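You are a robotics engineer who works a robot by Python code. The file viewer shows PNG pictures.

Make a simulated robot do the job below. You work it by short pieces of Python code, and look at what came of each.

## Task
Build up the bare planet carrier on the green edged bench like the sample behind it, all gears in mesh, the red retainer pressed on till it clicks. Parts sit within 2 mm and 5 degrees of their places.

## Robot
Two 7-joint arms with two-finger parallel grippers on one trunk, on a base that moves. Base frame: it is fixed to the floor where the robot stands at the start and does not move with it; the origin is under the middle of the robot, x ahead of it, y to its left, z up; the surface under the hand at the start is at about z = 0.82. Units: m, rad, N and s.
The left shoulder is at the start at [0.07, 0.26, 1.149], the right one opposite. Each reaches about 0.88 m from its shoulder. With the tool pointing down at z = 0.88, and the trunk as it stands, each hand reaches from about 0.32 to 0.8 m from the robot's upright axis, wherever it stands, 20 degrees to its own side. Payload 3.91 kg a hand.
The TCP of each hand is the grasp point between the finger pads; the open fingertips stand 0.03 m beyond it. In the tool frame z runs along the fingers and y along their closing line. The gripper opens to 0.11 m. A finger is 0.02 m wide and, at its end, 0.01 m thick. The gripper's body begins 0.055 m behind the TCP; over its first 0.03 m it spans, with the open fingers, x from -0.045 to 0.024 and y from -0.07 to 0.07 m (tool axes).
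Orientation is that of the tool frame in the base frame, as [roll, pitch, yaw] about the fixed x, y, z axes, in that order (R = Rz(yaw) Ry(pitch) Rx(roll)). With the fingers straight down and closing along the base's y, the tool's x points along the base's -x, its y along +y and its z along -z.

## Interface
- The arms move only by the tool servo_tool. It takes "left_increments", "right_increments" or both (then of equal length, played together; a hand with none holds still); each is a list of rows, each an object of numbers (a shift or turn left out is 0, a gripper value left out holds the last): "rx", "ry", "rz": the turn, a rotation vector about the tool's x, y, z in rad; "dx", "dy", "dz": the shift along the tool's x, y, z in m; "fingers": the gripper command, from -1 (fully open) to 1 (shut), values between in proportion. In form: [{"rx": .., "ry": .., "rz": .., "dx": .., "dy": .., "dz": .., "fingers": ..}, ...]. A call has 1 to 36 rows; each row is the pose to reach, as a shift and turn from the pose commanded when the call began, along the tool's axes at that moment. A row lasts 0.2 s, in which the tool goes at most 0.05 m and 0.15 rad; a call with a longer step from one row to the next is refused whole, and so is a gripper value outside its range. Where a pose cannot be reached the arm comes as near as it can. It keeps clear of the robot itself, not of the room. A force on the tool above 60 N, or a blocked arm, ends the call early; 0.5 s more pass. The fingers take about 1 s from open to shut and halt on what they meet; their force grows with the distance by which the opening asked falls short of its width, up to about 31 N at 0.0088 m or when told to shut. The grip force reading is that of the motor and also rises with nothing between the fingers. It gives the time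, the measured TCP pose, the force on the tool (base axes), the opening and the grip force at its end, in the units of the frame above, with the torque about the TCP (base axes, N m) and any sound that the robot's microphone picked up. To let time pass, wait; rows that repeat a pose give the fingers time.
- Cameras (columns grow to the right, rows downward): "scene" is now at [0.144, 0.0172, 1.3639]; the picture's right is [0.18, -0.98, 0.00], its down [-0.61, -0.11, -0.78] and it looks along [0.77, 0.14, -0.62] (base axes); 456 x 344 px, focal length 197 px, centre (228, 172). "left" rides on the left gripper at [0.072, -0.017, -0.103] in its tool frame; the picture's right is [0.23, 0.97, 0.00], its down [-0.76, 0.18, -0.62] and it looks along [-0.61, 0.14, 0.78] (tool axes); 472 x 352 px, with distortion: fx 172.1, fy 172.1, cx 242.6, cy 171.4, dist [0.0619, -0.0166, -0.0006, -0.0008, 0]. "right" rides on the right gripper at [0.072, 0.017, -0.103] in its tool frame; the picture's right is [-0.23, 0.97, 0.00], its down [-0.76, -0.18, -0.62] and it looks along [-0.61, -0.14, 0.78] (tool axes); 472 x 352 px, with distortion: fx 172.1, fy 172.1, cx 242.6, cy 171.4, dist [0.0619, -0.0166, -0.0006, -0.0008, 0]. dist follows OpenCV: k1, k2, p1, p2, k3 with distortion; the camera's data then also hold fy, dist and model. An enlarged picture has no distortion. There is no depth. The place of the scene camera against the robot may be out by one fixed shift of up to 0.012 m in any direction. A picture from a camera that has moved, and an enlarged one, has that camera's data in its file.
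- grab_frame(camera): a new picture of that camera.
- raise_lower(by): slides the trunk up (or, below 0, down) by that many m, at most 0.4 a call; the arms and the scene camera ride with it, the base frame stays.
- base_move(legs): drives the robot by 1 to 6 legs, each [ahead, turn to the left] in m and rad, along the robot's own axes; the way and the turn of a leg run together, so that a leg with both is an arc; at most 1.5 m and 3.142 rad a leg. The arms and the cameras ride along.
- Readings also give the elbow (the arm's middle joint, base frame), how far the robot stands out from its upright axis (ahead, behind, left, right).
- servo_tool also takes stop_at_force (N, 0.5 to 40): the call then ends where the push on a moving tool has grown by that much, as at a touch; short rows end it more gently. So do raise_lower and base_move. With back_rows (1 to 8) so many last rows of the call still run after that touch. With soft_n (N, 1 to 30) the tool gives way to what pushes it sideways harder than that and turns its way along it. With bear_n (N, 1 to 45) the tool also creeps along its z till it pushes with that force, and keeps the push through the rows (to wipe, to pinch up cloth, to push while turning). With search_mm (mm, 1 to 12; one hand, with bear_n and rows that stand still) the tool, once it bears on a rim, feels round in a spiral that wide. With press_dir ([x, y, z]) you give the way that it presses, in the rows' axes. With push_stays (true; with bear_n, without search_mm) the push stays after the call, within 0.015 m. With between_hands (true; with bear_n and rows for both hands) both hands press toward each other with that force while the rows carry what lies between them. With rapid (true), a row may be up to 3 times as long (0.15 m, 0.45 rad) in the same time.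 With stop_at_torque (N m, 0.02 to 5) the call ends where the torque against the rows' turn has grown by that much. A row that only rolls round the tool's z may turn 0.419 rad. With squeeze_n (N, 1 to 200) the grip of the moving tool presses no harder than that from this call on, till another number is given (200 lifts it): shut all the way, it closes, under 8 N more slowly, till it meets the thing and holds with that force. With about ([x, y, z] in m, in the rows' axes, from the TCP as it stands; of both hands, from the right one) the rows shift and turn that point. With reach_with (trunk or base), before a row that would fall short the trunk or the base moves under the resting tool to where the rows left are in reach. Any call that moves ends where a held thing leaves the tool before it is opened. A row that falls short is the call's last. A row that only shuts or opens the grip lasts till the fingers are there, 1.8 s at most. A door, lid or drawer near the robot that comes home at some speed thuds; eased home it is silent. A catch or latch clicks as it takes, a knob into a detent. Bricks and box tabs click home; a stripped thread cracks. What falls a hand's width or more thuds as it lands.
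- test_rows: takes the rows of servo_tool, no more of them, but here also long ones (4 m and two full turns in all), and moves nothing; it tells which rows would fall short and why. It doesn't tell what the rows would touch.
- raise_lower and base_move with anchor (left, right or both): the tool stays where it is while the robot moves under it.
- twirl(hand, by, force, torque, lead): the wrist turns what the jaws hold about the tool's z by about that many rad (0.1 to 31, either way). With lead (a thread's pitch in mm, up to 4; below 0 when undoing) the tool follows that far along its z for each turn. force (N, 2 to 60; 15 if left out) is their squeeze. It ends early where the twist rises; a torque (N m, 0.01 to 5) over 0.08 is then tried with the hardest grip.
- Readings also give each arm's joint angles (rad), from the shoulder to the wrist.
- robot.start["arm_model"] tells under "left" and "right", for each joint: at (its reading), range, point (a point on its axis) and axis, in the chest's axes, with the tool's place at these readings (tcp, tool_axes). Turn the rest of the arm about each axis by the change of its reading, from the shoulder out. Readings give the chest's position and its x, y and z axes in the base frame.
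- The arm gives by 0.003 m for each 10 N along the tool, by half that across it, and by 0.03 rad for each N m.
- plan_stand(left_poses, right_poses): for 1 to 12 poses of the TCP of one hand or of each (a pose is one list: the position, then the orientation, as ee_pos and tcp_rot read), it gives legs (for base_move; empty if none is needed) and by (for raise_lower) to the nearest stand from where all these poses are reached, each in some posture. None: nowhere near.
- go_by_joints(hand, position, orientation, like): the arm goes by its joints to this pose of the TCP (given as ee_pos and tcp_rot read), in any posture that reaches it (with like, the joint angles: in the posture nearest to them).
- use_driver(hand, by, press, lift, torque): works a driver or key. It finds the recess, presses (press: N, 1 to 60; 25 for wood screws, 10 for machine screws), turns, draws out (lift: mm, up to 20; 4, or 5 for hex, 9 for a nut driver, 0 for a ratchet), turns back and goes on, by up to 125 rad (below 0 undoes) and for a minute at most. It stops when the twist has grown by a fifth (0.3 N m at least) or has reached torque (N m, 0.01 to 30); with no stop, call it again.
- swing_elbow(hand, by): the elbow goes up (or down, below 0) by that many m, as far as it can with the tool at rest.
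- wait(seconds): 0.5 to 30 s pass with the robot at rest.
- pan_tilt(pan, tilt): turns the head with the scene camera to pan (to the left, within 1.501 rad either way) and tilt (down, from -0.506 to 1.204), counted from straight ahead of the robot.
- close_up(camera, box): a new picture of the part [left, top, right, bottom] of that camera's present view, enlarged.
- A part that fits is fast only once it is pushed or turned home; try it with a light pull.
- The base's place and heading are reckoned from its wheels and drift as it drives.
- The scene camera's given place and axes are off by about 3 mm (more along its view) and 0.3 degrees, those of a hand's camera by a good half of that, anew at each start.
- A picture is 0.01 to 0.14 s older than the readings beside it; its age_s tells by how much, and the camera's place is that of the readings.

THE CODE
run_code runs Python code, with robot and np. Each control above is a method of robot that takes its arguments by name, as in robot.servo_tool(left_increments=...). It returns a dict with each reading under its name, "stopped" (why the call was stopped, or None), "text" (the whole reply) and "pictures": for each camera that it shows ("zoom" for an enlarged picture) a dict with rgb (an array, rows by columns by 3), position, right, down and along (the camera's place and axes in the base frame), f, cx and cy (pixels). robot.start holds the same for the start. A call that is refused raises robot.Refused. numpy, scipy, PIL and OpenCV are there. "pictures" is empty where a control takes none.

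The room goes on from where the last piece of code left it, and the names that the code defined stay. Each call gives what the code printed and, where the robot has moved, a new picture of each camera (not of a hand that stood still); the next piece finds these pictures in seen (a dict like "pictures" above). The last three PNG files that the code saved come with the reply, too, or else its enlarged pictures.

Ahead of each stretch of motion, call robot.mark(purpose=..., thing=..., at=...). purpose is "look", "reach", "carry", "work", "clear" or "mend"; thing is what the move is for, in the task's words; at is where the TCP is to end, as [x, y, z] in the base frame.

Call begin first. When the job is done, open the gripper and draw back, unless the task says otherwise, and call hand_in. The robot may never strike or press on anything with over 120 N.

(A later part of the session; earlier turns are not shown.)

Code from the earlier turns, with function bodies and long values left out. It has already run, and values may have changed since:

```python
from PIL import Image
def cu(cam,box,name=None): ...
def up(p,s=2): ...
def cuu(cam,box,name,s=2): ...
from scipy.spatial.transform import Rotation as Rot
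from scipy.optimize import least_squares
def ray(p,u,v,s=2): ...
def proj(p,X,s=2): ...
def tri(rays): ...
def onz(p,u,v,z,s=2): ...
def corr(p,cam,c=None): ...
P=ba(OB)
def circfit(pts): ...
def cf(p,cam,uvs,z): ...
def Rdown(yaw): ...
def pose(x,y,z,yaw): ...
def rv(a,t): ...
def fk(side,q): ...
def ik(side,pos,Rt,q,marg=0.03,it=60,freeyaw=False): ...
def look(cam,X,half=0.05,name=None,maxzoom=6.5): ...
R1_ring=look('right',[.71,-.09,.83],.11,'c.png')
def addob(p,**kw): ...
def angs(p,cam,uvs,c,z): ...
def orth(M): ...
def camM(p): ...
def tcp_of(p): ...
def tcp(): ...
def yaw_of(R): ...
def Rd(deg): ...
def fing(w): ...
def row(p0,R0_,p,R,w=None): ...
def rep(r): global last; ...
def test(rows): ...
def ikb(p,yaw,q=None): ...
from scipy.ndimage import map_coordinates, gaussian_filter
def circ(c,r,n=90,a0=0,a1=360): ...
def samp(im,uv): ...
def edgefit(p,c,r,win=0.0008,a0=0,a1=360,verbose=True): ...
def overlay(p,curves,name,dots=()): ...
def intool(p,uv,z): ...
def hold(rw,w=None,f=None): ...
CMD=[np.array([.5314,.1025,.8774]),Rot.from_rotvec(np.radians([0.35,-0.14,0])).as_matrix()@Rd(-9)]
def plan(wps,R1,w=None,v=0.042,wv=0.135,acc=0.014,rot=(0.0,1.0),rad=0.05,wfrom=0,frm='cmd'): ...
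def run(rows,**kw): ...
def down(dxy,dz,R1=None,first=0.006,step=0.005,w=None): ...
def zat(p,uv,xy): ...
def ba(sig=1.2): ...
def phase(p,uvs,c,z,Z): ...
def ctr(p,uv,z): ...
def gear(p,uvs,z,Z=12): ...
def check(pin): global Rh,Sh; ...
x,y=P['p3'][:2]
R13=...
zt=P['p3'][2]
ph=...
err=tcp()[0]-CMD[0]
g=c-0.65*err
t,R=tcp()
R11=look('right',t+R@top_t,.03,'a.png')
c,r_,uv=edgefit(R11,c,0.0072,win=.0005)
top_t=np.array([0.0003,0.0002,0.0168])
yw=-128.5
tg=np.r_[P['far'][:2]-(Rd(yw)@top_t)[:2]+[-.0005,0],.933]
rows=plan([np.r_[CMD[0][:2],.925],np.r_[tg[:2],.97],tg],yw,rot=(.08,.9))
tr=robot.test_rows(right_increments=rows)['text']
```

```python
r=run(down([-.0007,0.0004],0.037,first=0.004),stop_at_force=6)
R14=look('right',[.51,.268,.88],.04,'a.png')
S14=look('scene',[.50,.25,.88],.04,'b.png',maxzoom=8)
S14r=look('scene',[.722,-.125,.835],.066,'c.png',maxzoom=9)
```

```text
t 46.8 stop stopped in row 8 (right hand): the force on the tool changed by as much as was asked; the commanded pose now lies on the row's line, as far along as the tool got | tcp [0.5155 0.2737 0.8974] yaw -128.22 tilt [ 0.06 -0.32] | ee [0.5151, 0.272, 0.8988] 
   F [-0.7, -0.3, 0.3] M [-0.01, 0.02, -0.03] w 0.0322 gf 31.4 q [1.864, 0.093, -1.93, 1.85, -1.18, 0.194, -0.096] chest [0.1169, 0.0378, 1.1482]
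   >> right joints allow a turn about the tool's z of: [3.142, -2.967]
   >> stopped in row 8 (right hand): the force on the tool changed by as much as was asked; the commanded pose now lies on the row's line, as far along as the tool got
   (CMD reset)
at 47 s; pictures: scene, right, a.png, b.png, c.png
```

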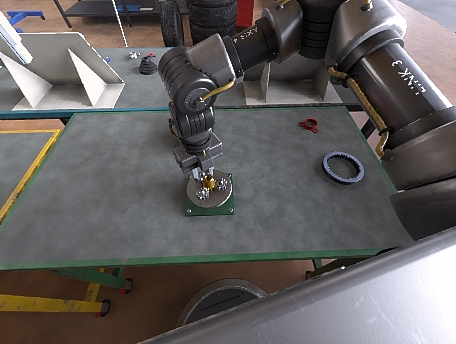

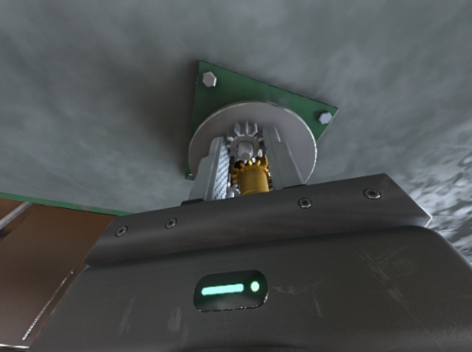

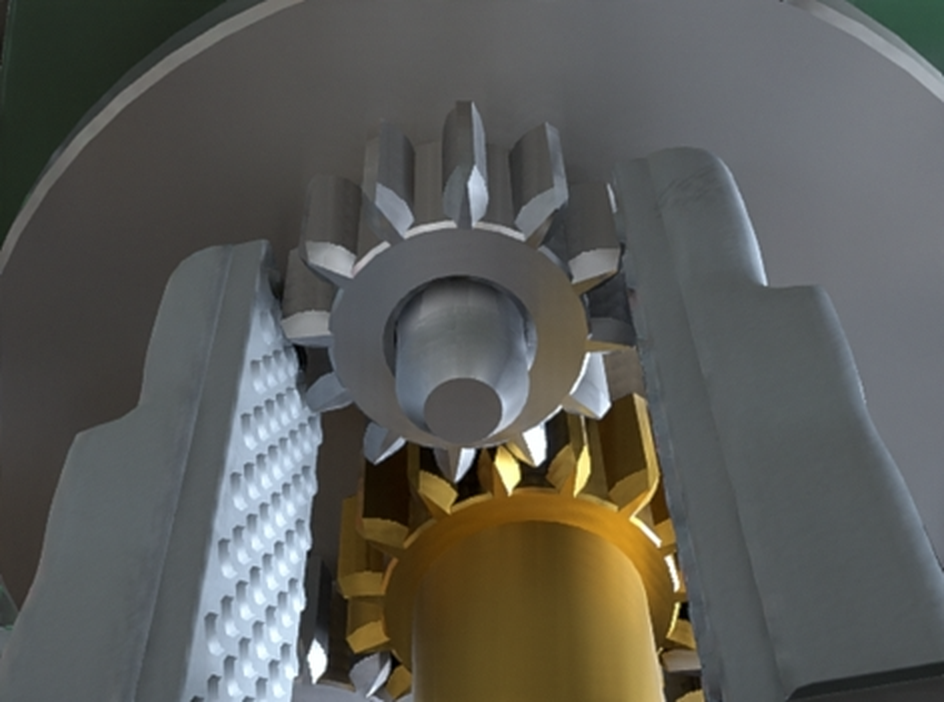

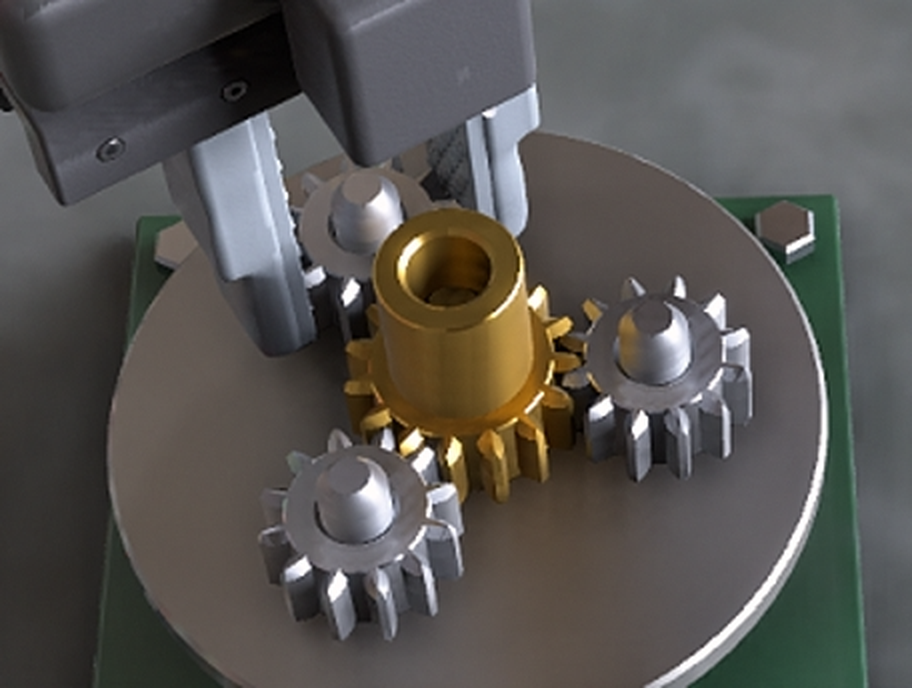

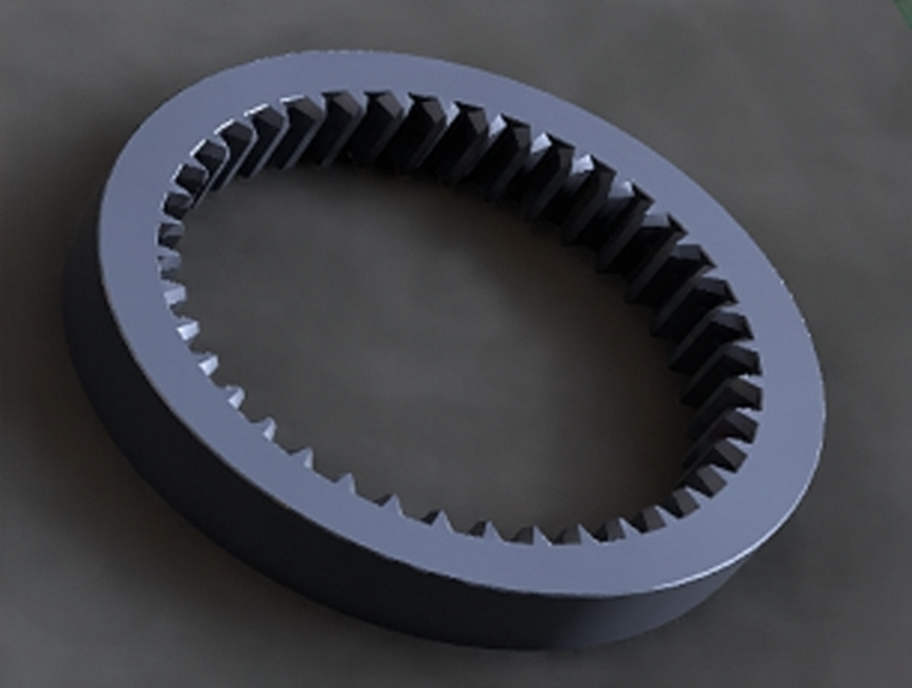

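```python
zr=0.839
c,r_=cf(S14r,'scene',[(99,235),(330,49),(826,410),(580,596),(280,492),(600,125)],zr)
cr,rr,_=edgefit(S14r,np.r_[c,zr],r_)
def ringphase(p,c,rs=(0.0505,0.051),a0=0,a1=360,name=None):
    q=corr(p,p['cam']); im=p['rgb'].astype(float); n=int((a1-a0)*4)
    if name:
        U=np.array([samp(im,proj(q,circ(c,r,n,a0,a1),s=1)) for r in np.linspace(.064,.044,100)]); Image.fromarray(U.astype(np.uint8)).save(name)
ringphase(S14r,cr,name='b.png')
phr=phase(S14r,[(352,473),(394,493),(442,510),(488,520),(534,526),(580,524),(312,448),(274,418),(243,388),(217,353)],cr,zr-.0005,39)
overlay(S14r,[circ(cr,rr),circ(cr,.052),circ(cr-[0,0,.016],rr)],'a.png',dots=[circ(cr,.0475,39,phr,phr+360)])
c2,r2,_=edgefit(R1_ring,cr,rr,win=.0015)
```

```text
[ 0.7219 -0.1249] 61.28 [ 0.6  0.8  0.7  0.6 -1.4 -1.4]
circle [ 0.7215 -0.1248  0.839 ] r 61.88 n 101 med 0.09 uv [455.2 308.7]
phase 2.2 [ 0.  -0.2  0.4  0.4  0.5  1.2  0.  -0.6 -0.5 -1.2] [46.6 46.6 46.7 46.6 46.9 46.8 46.5 46.5 46.7 46.6]
circle [ 0.7225 -0.1248  0.839 ] r 62.09 n 117 med 0.19 uv [359.5 412.1]
at 47 s; pictures: b.png, a.png
```

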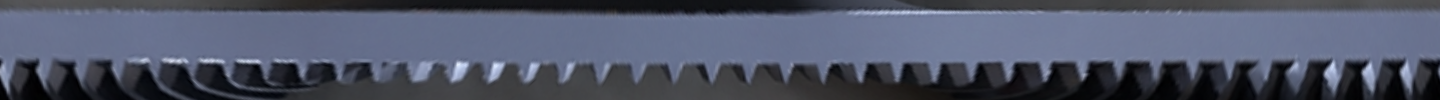

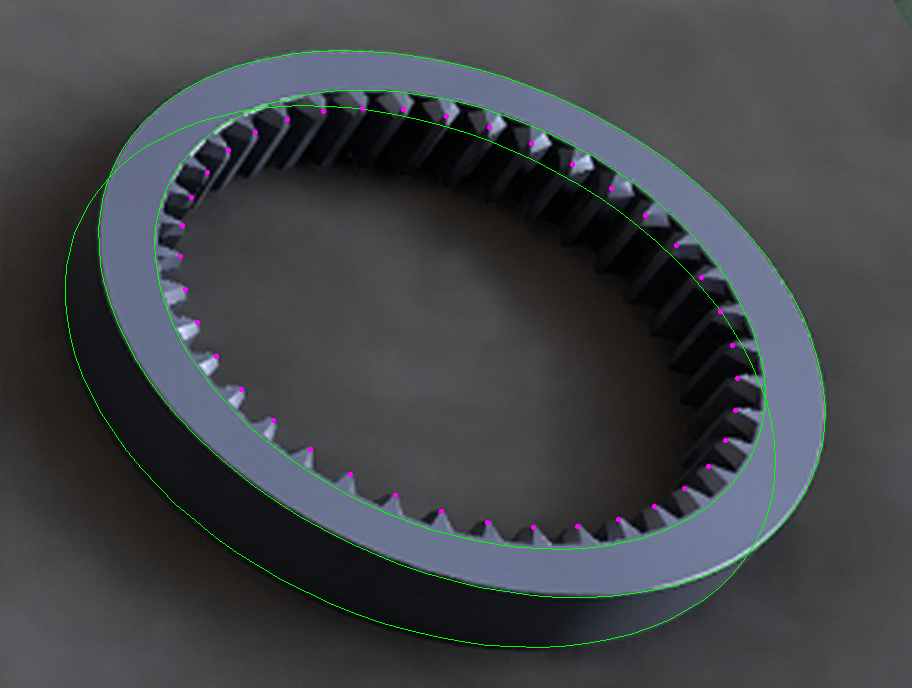

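```python
robot.mark(purpose='clear',thing='third planet gear',at=list(CMD[0]))
r=run([{'fingers':fing(0.046)}])
cr=np.array([.722,-.1248,.839]); beta=-16.3
def ud(a): return np.array([np.cos(np.radians(a)),np.sin(np.radians(a)),0])
x,y,_=cr+0.054*ud(beta)
robot.mark(purpose='reach',thing='ring gear',at=[x,y,.855])
rows=plan([np.r_[CMD[0][:2],.975],[x,y,.945],[x,y,.882]],beta-90,rot=(.15,.95),rad=.04,w=0.034,wfrom=6)
tr=robot.test_rows(right_increments=rows)['text']; print(tr)
if 'every row' in tr:
    r=run(rows)
    R15=look('right',cr,.068,'a.png')
    S15=look('scene',[.495,.248,.88],.04,'b.png',maxzoom=8)
```

```text
t 47.3 stop None | tcp [0.5156 0.274  0.8972] yaw -128.22 tilt [ 0.05 -0.32] | ee [0.5153, 0.2722, 0.8986] 
   F [-0.5, 1.2, -0.2] M [-0.03, -0.01, -0.01] w 0.0463 gf 0.1 q [1.864, 0.093, -1.93, 1.85, -1.18, 0.194, -0.098] chest [0.117, 0.038, 1.1483]
   >> right_mean force: [0.11, -0.09, 0.29]
   >> right joints allow a turn about the tool's z of: [3.142, -2.967]
   err mm [ 0.1  0.3 -0.2]
every row is in reach
t 51.3 stop None | tcp [ 0.7745 -0.1416  0.8823] yaw -106.23 tilt [-0.13  0.23] | ee [0.7744, -0.1416, 0.8831] 
   F [0.1, 0.7, -0.5] M [0.02, -0.02, 0.03] w 0.0344 gf 0.0 q [2.122, 1.23, -2.327, 1.824, -1.3, 0.119, -1.681] chest [0.1171, 0.0376, 1.1486]
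   >> right joints allow a turn about the tool's z of: [4.712, -1.222]
   err mm [ 0.7 -1.6  0.3]
at 51 s; pictures: scene, right, a.png, b.png
```

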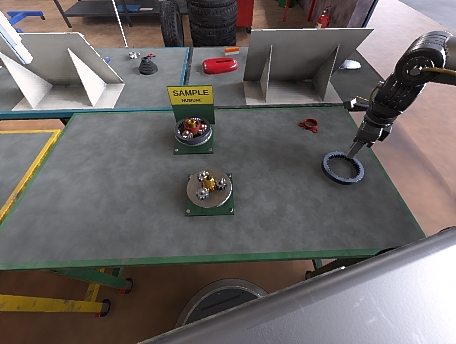

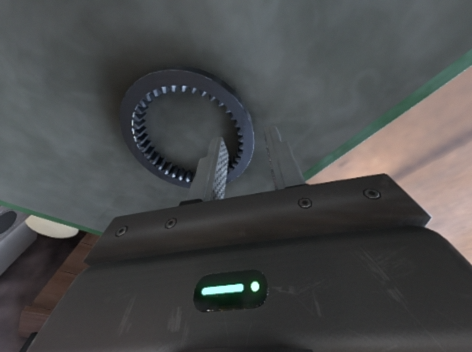

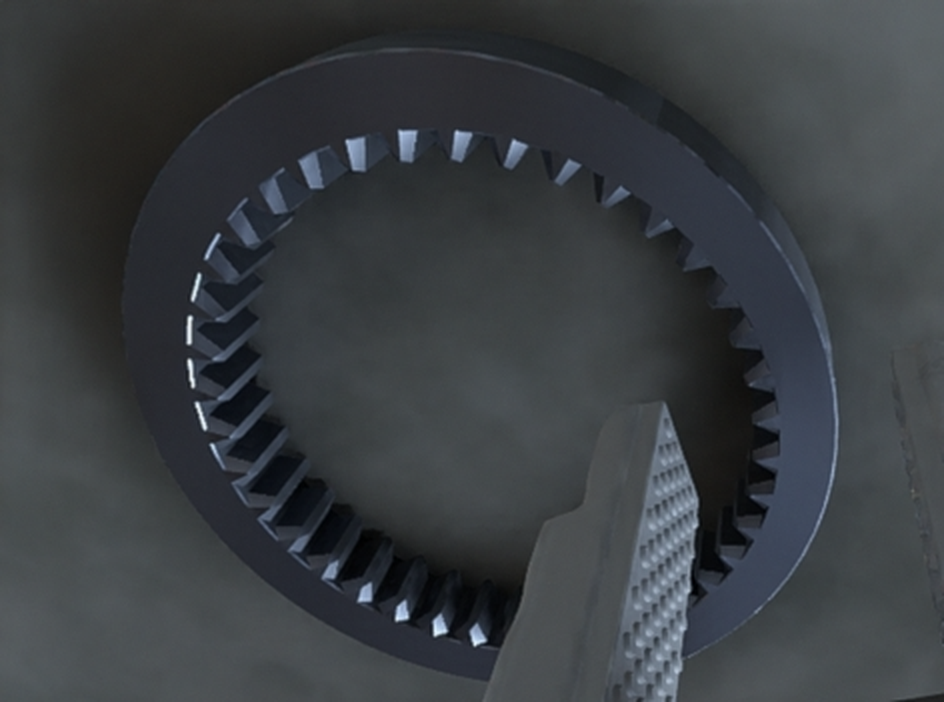

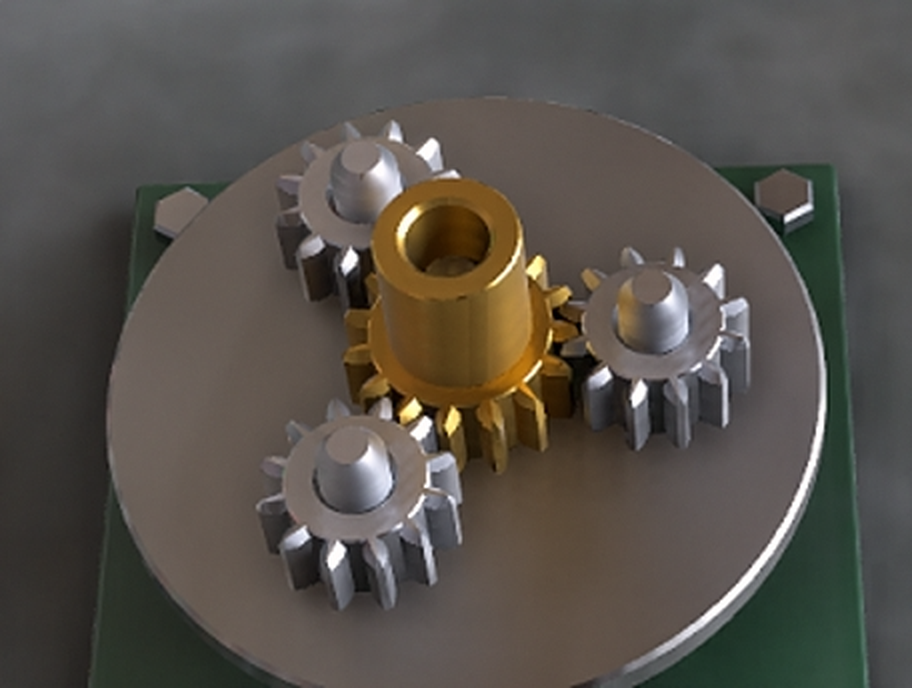

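```python
c,r_=cf(R15,'right',[(122,300),(400,48),(838,420),(484,681),(700,160),(240,93),(760,611)],zr)
c,rr,_=edgefit(R15,np.r_[c,zr],r_)
phr=phase(R15,[(408,161),(456,161),(509,167),(559,183),(604,206),(649,235),(684,268),(711,305),(732,343),(361,170),(317,187)],c,zr-.001,39)
b=phr-2*360/39
err=tcp()[0]-CMD[0]; g=c+.054*ud(b)-0.7*err; print(b,g,CMD[0])
assert np.linalg.norm((g-CMD[0])[:2])<.004 and abs(b-beta)<2
rows=plan([[g[0],g[1],.8545]],b-90,w=.028); rows.append(hold(rows[-1],f=1))
r=run(rows)
R16=look('right',cr,.068,'a.png')
S16=look('scene',cr,.07,'b.png',maxzoom=8)
```

```text
[ 0.7233 -0.1249] 61.87 [-0.1  0.1  0.  -0.1 -0.2  0.1  0.2]
circle [ 0.7235 -0.1249  0.839 ] r 61.87 n 107 med 0.08 uv [495.1 439.4]
phase 1.8 [-0.3  0.1 -0.2 -0.2  0.2 -0.2  0.1  0.4  0.6 -0.3 -0.1] [47.  46.9 47.1 47.1 47.  47.2 47.2 46.9 46.8 47.1 47.3]
-16.637758708510187 [ 0.7748 -0.1392  0.8388] [ 0.7738 -0.14    0.882 ]
t 53.0 stop None | tcp [ 0.7745 -0.1409  0.8535] yaw -106.74 tilt [0.08 0.16] | ee [0.7738, -0.1409, 0.8538] 
   F [0.1, 0.5, 2.3] M [-0.01, -0.03, 0.1] w 0.0155 gf 31.1 q [1.99, 1.237, -2.257, 1.803, -1.257, 0.066, -1.684] chest [0.1173, 0.0376, 1.1483]
   >> right joints allow a turn about the tool's z of: [4.712, -1.222]
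   err mm [-0.3 -1.7 -1. ]
at 53 s; pictures: scene, right, a.png, b.png
```

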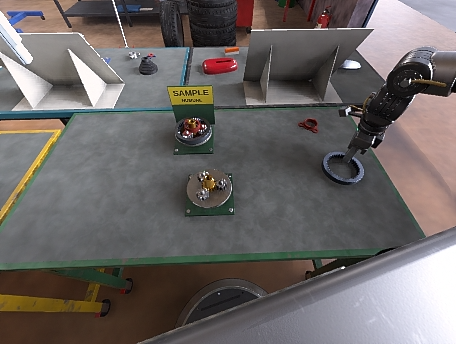

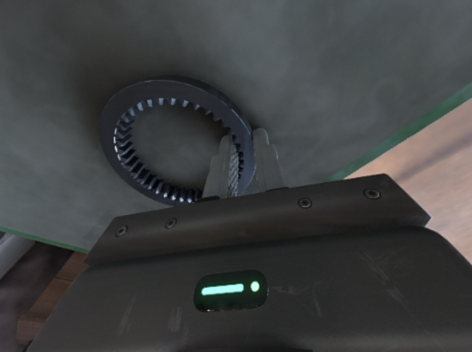

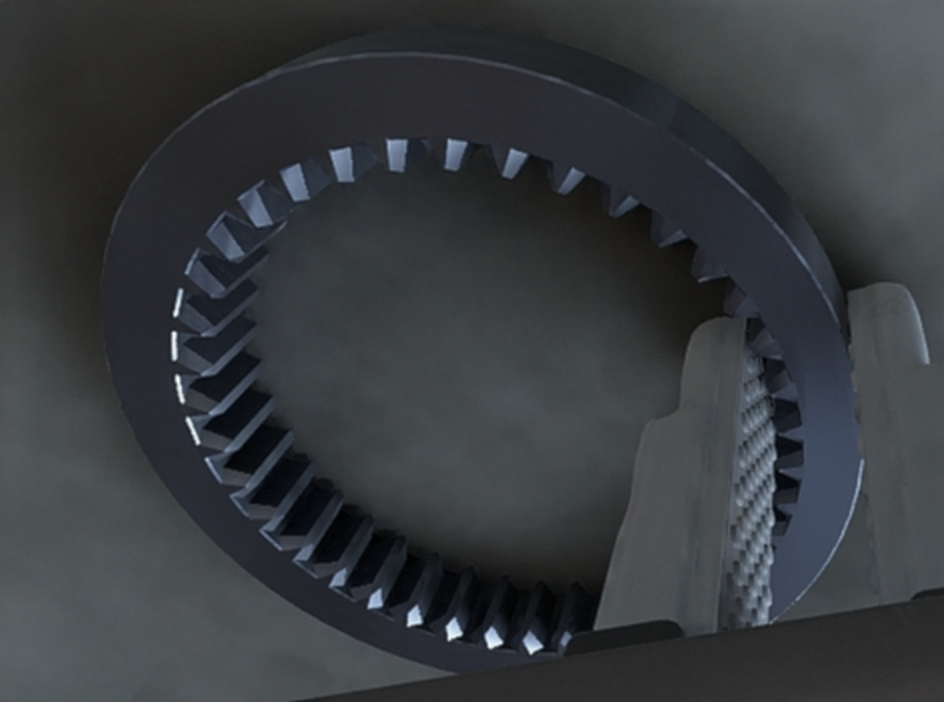

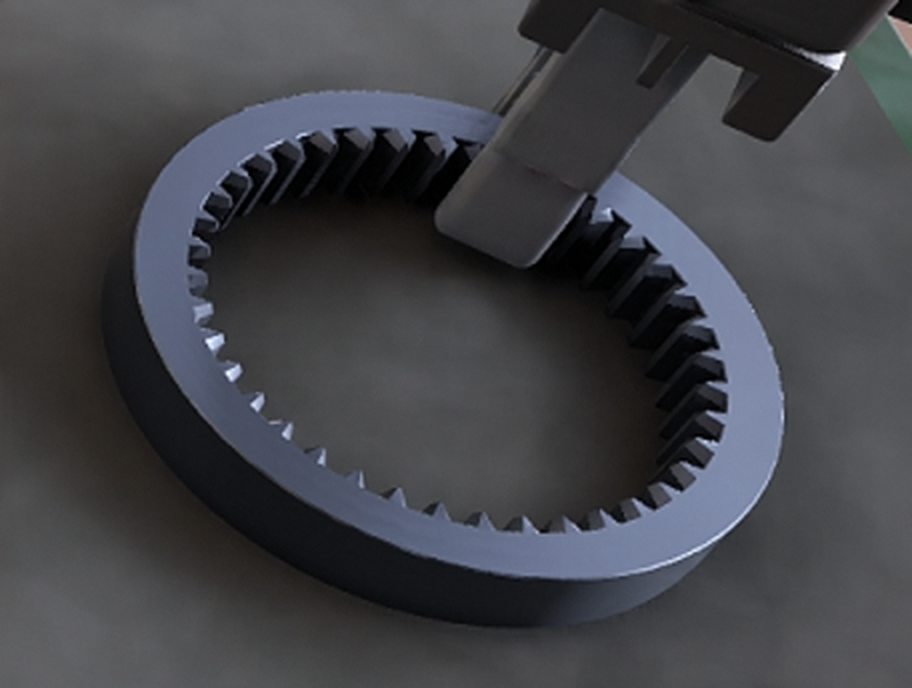

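```python
t,R=tcp_of(R16)
c,r_=cf(R16,'right',[(102,290),(400,52),(861,480),(445,668),(700,153),(240,86),(790,605)],zr)
c,rr,_=edgefit(R16,np.r_[c,zr],r_)
tips16=[(396,171),(452,171),(507,178),(561,193),(612,216),(657,246),(695,281),(346,181),(300,199)]
phr=phase(R16,tips16,c,zr-.001,39)
ring_t=R.T@(c-t); ringph_t=phr-yaw_of(R); ringn_t=R.T@[0,0,1]; print(ring_t,ringph_t)
robot.mark(purpose='carry',thing='ring gear',at=list(np.r_[P['c'][:2],.895]+.054*ud(-13.2)))
r=run(plan([CMD[0]+[0,0,.03],CMD[0]+[-.012,.018,.065]],CMD[1],acc=.009))
R17=look('right',tcp()[0]+tcp()[1]@ring_t,.068)
t,R=tcp_of(R17); c=t+R@ring_t
overlay(R17,[circ(c,rr),circ(c,.052)],'a.png',dots=[circ(c-[0,0,.001],.047,39,ringph_t+yaw_of(R),ringph_t+yaw_of(R)+360)])
S17=look('scene',c,.07,maxzoom=8); overlay(S17,[circ(c,rr)],'b.png')
```

```text
[ 0.724  -0.1247] 61.37 [-0.  -0.   0.1  0.  -0.1  0.1 -0.1]
circle [ 0.7237 -0.1249  0.839 ] r 61.65 n 101 med 0.08 uv [503.4 451.1]
phase 1.8 [ 0.  -0.2 -0.1 -0.   0.   0.1  0.1 -0.1  0.1] [46.9 46.7 46.7 46.8 46.8 46.6 46.3 46.9 47.1]
[ 0.0006 -0.0533  0.0144] 108.529024793739
t 54.7 stop None | tcp [ 0.7622 -0.1223  0.9176] yaw -106.80 tilt [0.48 0.05] | ee [0.7631, -0.122, 0.9179] 
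   F [-0.5, -0.1, -6.0] M [-0.1, -0.35, -0.01] w 0.0156 gf 30.8 q [2.117, 1.222, -2.175, 1.894, -1.429, 0.134, -1.587] chest [0.1198, 0.0368, 1.1487]
   >> right joints allow a turn about the tool's z of: [4.538, -1.396]
   err mm [-0.6 -1.1 -1.9]
at 55 s; pictures: scene, right, a.png, b.png
```

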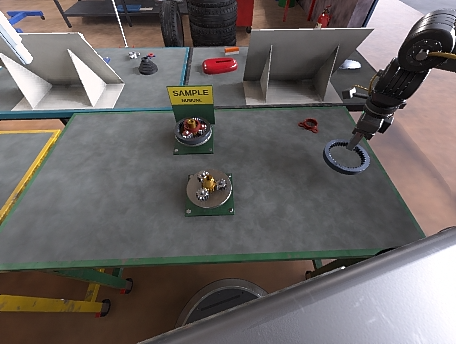

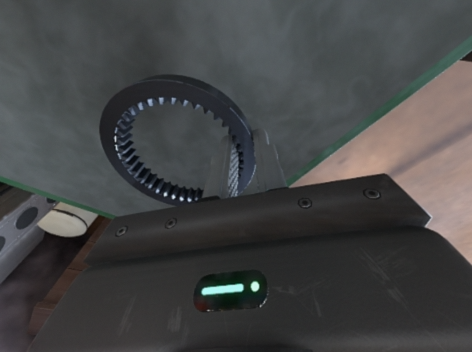

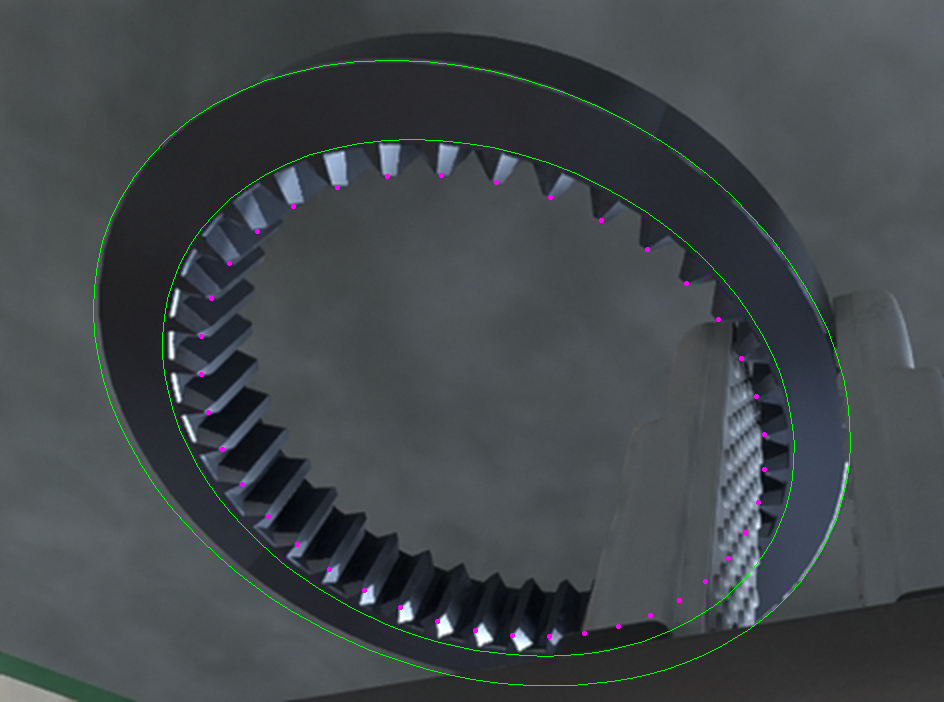

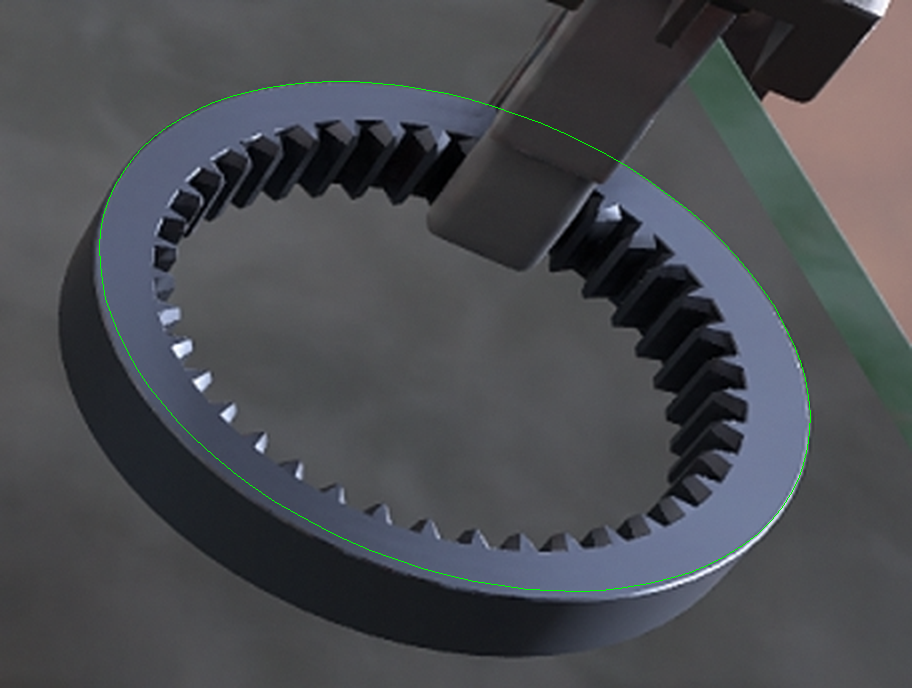

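```python
def circ3(c,n2,r,n=180,a0=0,a1=360):
    nn=np.r_[n2,np.sqrt(1-np.dot(n2,n2))]; Rr=Rot.from_rotvec(np.cross([0,0,1],nn)).as_matrix()
    return np.array(c)+circ([0,0,0],r,n,a0,a1)@Rr.T
def fit3(p,c,n2,r,wins=(.0015,.0008,.0005),prior=None):
    q=corr(p,p['cam']); im=gaussian_filter(np.log(p['rgb'].astype(float)+8),(0.7,0.7,0)); x=np.r_[c,n2]
    for win in wins:
        offs=np.linspace(-win,win,41)
        UV=np.array([proj(q,circ3(x[:3],x[3:],r+o),s=1) for o in offs])
        V=np.array([samp(im,u) for u in UV]); G=np.linalg.norm(np.gradient(V,axis=0),axis=2); k=G.argmax(0); ok=(k>0)&(k<40)
        D=np.array([ray(q,*UV[k[i],i],s=1)[1] for i in np.where(ok)[0]]); o=q['position']
        def f(x):
            nn=np.r_[x[3:],np.sqrt(1-x[3:]@x[3:])]; X=o+D*((x[:3]-o)@nn/(D@nn))[:,None]
            e=(np.linalg.norm(X-x[:3],axis=1)-r)*1000
            return np.r_[e,prior(x)] if prior else e
        s=least_squares(f,x,loss='cauchy',f_scale=0.15,x_scale=[1e-3]*3+[1e-2]*2); x=s.x
    print(p['cam'],'ring',x[:3],'tilt',np.round(np.degrees(x[3:]),2),'n',ok.sum(),'med %.2f'%np.median(abs(s.fun)))
    return x[:3],x[3:]
t16,R16_=tcp_of(R16)
ca,na=fit3(R16,t16+R16_@ring_t,[0,0],.0618)
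cb,nb=fit3(S16,cr,[0,0],.0618)
n0=-np.radians(1.7)*ud(-16.7)[:2]
cc,nc=fit3(R17,c-[0,0,.002],n0,.0618)
cd,nd=fit3(S17,c-[0,0,.002],n0,.0618)
def n3(n): return np.r_[n,np.sqrt(1-np.dot(n,n))]
print('tool before',R16_.T@(ca-t16),np.degrees(R16_.T@n3(na))[:2],'now',R.T@(cc-t),np.degrees(R.T@n3(nc))[:2])
overlay(R17,[circ3(cc,nc,.0618)],'a.png');overlay(S17,[circ3(cd,nd,.0618)],'b.png')
```

```text
right ring [ 0.7235 -0.125   0.8388] tilt [-0.07  0.2 ] n 155 med 0.07
scene ring [ 0.7202 -0.1243  0.8404] tilt [ 0.04 -0.01] n 161 med 0.12
right ring [ 0.7104 -0.1066  0.9009] tilt [-0.83  0.05] n 139 med 0.09
scene ring [ 0.7099 -0.106   0.9025] tilt [-1.1   0.35] n 158 med 0.10
tool before [ 0.0005 -0.0534  0.0146] [ 0.3464 -0.0881] now [ 0.0001 -0.0542  0.0163] [-0.0074 -0.3622]
at 55 s; pictures: a.png, b.png
```

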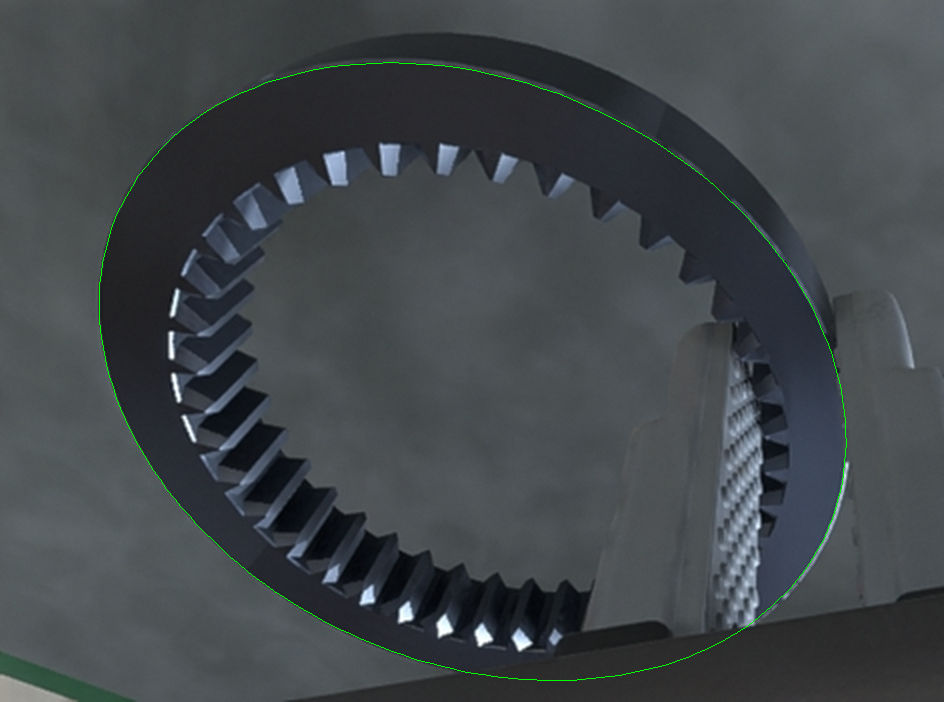

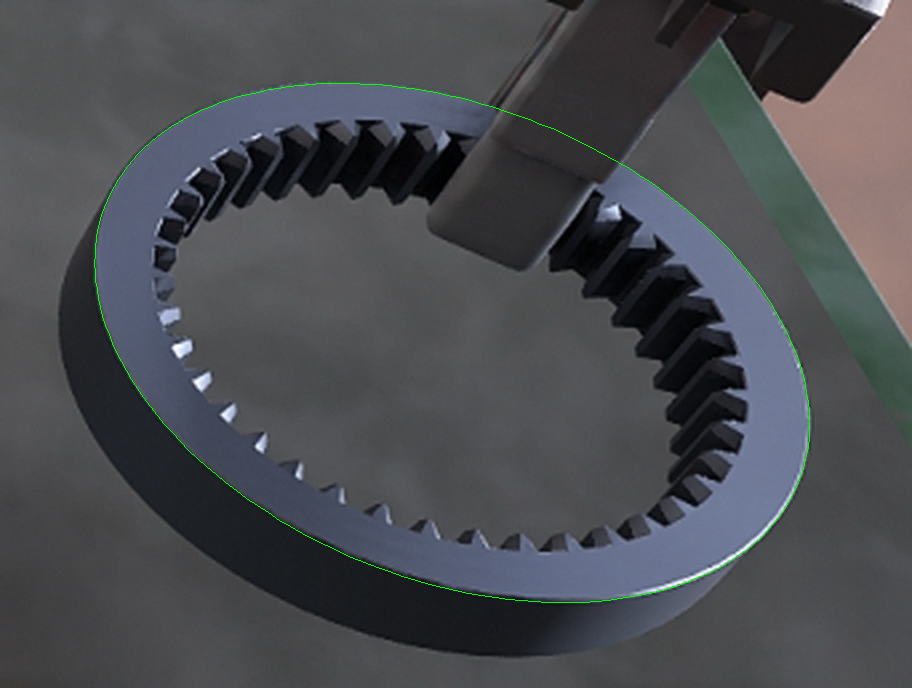

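```python
ring_t=np.array([0.0003,-0.0540,0.0155])
nn=n3(np.radians([-1.0,0.28])); Rc=Rot.from_rotvec(np.cross(nn,[0,0,1])).as_matrix()
Rcmd=Rc@Rd(-103.15)
Ract=Rcmd@(CMD[1].T@R)
tg=np.r_[P['c'][:2],.9045]-Ract@ring_t+[0,0,.0015]; print(tg)
rows=plan([CMD[0]+[-.09,.13,.062],np.r_[tg[:2],.983],tg],Rcmd,rad=.03,v=.036,acc=.01)
tr=robot.test_rows(right_increments=rows)['text']; print(tr,len(rows))
if 'every row' in tr:
    r=run(rows)
    t,R=tcp(); c=t+R@ring_t
    R18=look('right',c,.068); S18=look('scene',c,.066,maxzoom=8)
    cc,nc=fit3(R18,c,[0,0],.0618); cd,nd=fit3(S18,c,[0,0],.0618)
    overlay(R18,[circ3(cc,nc,.0618)],'a.png');overlay(S18,[circ3(cd,nd,.0618)],'b.png'); print(R.T@(cc-t))
```

```text
[0.547  0.2346 0.9209]
every row is in reach 17
t 58.9 stop None | tcp [0.5469 0.2336 0.9211] yaw -103.32 tilt [-0.88  0.46] | ee [0.5471, 0.2344, 0.9218] 
   F [0.9, -0.5, -6.4] M [-0.1, -0.33, -0.02] w 0.0156 gf 30.7 q [1.937, 0.234, -1.96, 1.957, -1.145, 0.225, -0.576] chest [0.118, 0.0382, 1.1483]
   >> right joints allow a turn about the tool's z of: [3.491, -2.443]
   err mm [-0.1 -1.   0.1]
right ring [0.4939 0.2464 0.9057] tilt [ 0.34 -0.11] n 152 med 0.10
code43:13: RuntimeWarning: invalid value encountered in sqrt
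  nn=np.r_[x[3:],np.sqrt(1-x[3:]@x[3:])]; X=o+D*((x[:3]-o)@nn/(D@nn))[:,None]
scene ring [0.4936 0.2481 0.9072] tilt [-0.06  0.19] n 164 med 0.10
[ 0.0002 -0.0543  0.0163]
at 59 s; pictures: scene, right, a.png, b.png
```

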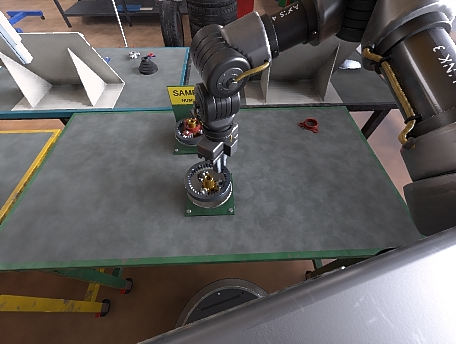

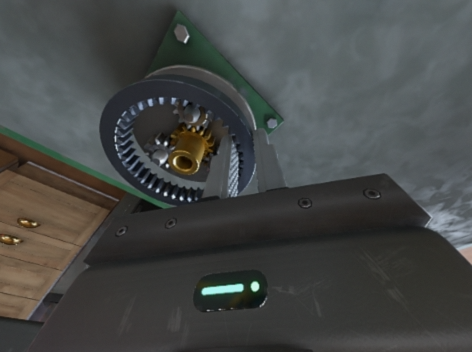

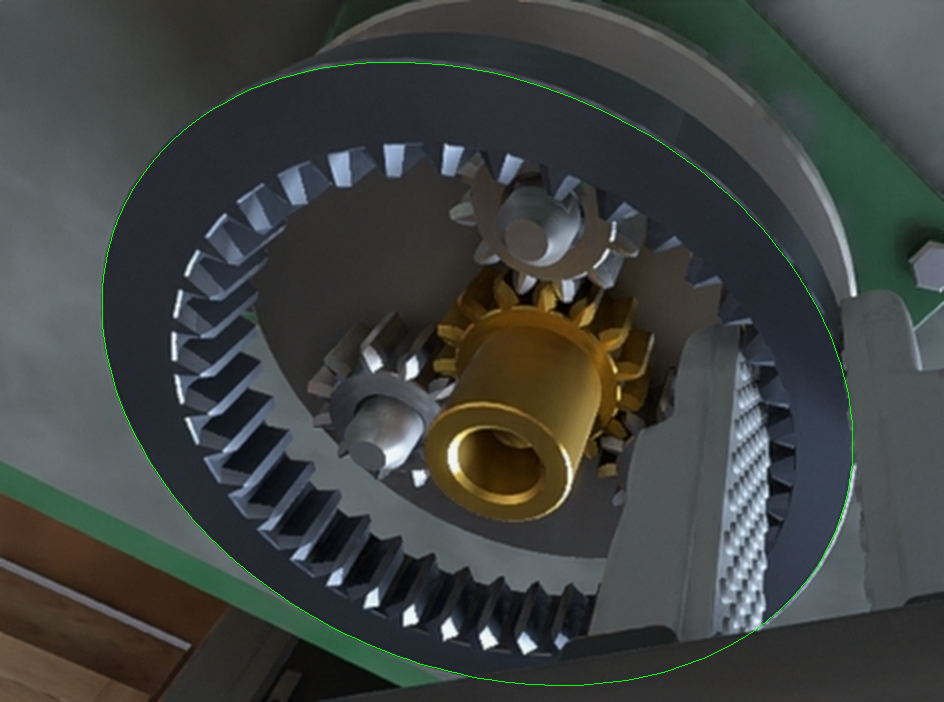

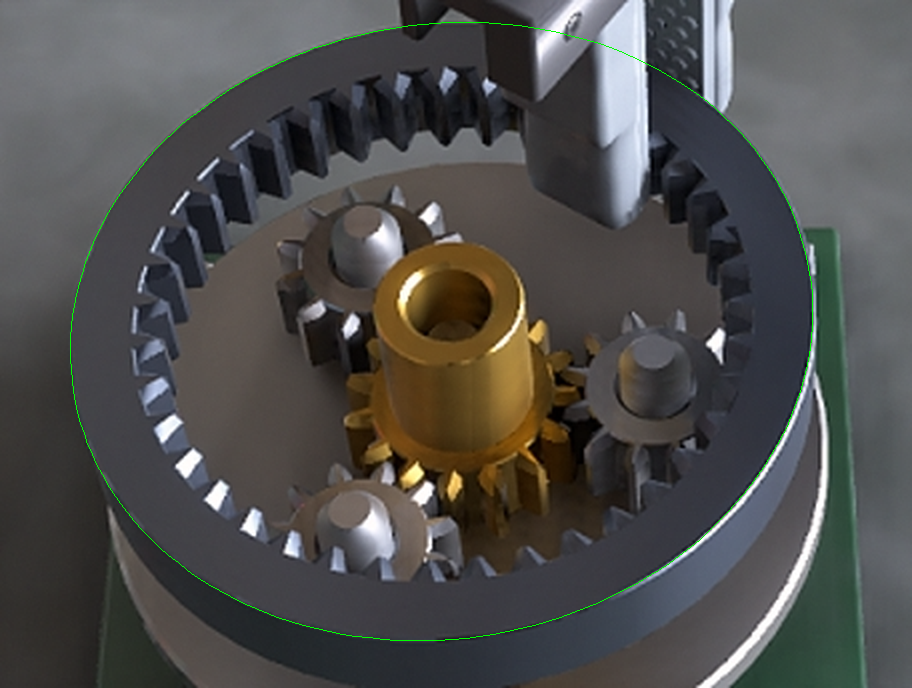

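```python
def shifted(p,seen_,model):
    q=corr(p,p['cam']); q['position']=q['position']+(model-seen_); return q
s1,_=cf(R18,'right',[(426,452),(578,470),(505,522),(495,402)],P['sunc'][2]-.0003); s1,_,_=edgefit(R18,np.r_[s1,P['sunc'][2]],.0081,win=.0005)
s2,_=cf(S18,'scene',[(373,303),(526,303),(449,242),(452,365)],P['sunc'][2]-.0003); s2,_,_=edgefit(S18,np.r_[s2,P['sunc'][2]],.0081,win=.0005)
print('hand',(s1-P['sunc'])*1000,(ctr(R18,(526,240),P['far'][2])-P['far'])*1000,(ctr(R18,(367,457),P['near'][2])-P['near'])*1000)
print('scene',(s2-P['sunc'])*1000,[(ctr(S18,uv,P[k][2])-P[k])*1000 for k,uv in dict(far=(363,220),right=(655,350),near=(349,510)).items()])
qa=shifted(R18,s1,P['sunc']); qb=shifted(S18,s2,P['sunc'])
X,e=tri([ray(qa,*proj(corr(R18,'right'),cc)[0]),ray(qb,*proj(corr(S18,'scene'),cd)[0])]); print(X,e*1000,(P['c']-X)*1000)
ph=phase(R18,[(393,175),(449,175),(344,186),(297,203),(504,181),(558,197),(609,221),(655,251)],cc,cc[2]-.001,39); print('want',51.45%(360/39))
```

```text
[0.4953 0.2453] 12.83 [ 0.  0. -0. -0.]
circle [0.4954 0.2454 0.9089] r 7.73 n 63 med 0.12 uv [502.6 466. ]
[0.4946 0.2471] 12.58 [ 0.2  0.2 -0.2 -0.2]
circle [0.4947 0.2474 0.9089] r 8.20 n 93 med 0.10 uv [448.2 300.8]
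hand [ 1.1779 -1.8046  0.    ] [ 0.0807 -1.614   0.    ] [-0.3758 -1.7108  0.    ]
scene [0.4408 0.1907 0.    ] [array([0.3355, 0.1107, 0.    ]), array([ 0.3291, -0.2693,  0.    ]), array([-0.068 ,  0.0894,  0.    ])]
[0.4934 0.2483 0.9065] [0.2724 0.2724] [ 0.9341 -0.8875 -9.5972]
phase 4.6 [ 0.1 -0.3  0.1  0.5 -0.2 -0.1 -0.1 -0. ] [47.5 47.4 47.3 47.6 47.7 47.8 47.8 47.8]
want 5.296153846153853
at 59 s; pictures: none, as the robot has not moved
```

```python
r=run(down([.0003,-.0005],0.028,R1=rv([0,0,1],np.radians(.2))@CMD[1],first=0.004,step=.004),stop_at_force=8)
t,R=tcp(); c=t+R@ring_t
R19=look('right',c,.068,'a.png'); S19=look('scene',c,.066,'b.png',maxzoom=8)
cd,nd=fit3(S19,c,[0,0],.0618)
```

```text
t 61.2 stop stopped in row 7 (right hand): the force on the tool changed by as much as was asked; the commanded pose now lies on the row's line, as far along as the tool got | tcp [0.5487 0.2352 0.8957] yaw -103.12 tilt [-0.88  0.34] | ee [0.5487, 0.234, 0.8966] 
   F [-1.1, 0.2, -5.6] M [-0.13, -0.3, 0.04] w 0.0156 gf 31.1 q [1.887, 0.227, -1.984, 1.941, -1.129, 0.173, -0.59] chest [0.1175, 0.0379, 1.1483]
   >> right joints allow a turn about the tool's z of: [3.665, -2.443]
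   >> stopped in row 7 (right hand): the force on the tool changed by as much as was asked; the commanded pose now lies on the row's line, as far along as the tool got
   (CMD reset)
scene ring [0.4943 0.2479 0.882 ] tilt [0.04 0.32] n 159 med 0.10
at 61 s; pictures: scene, right, a.png, b.png
```

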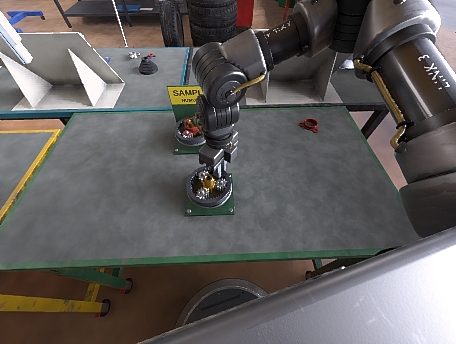

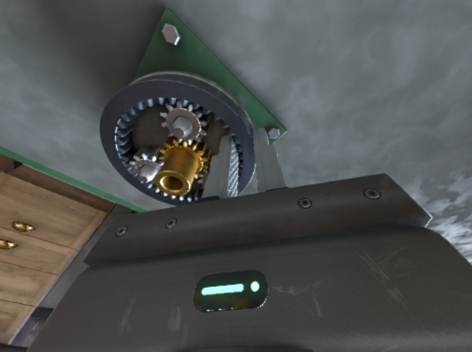

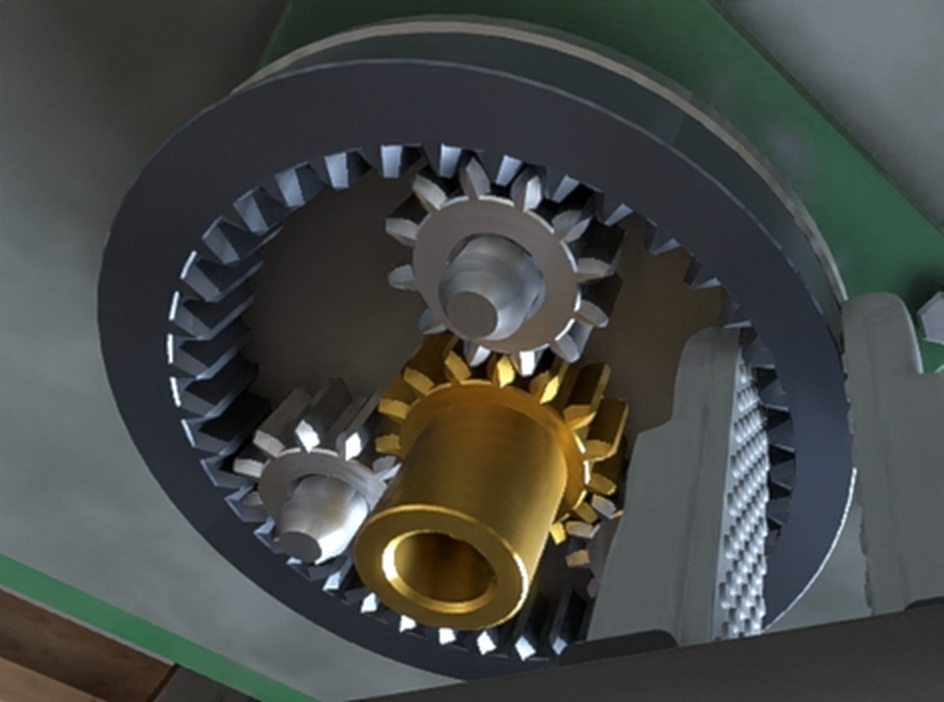

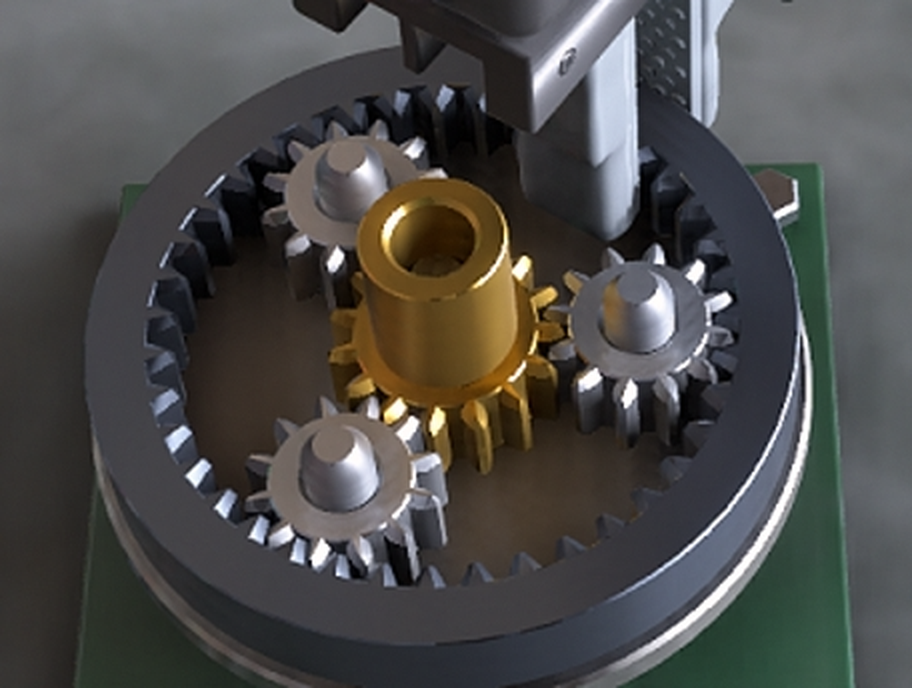

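```python
robot.mark(purpose='clear',thing='ring gear',at=list(CMD[0]))
r=run([{'dz':.0012},{'dz':.0012,'fingers':fing(0.024)}])
S20=look('scene',[.903,-.007,.83],.05,'a.png',maxzoom=11)
S20b=look('scene',[.495,.248,.88],.066,'b.png',maxzoom=8)
S20s=look('scene',[.687,.387,.885],.05,'c.png',maxzoom=11)
```

```text
t 62.1 stop None | tcp [0.5475 0.2344 0.8943] yaw -103.14 tilt [-0.89  0.51] | ee [0.5476, 0.2341, 0.8957] 
   F [-0.1, -0.3, 0.0] M [-0.02, -0.02, 0.0] w 0.0238 gf 0.1 q [1.883, 0.225, -1.986, 1.939, -1.129, 0.169, -0.59] chest [0.1177, 0.0365, 1.1477]
   >> right joints allow a turn about the tool's z of: [3.665, -2.443]
   err mm [-1.2 -0.8 -0.2]
at 62 s; pictures: scene, right, a.png, b.png, c.png
```

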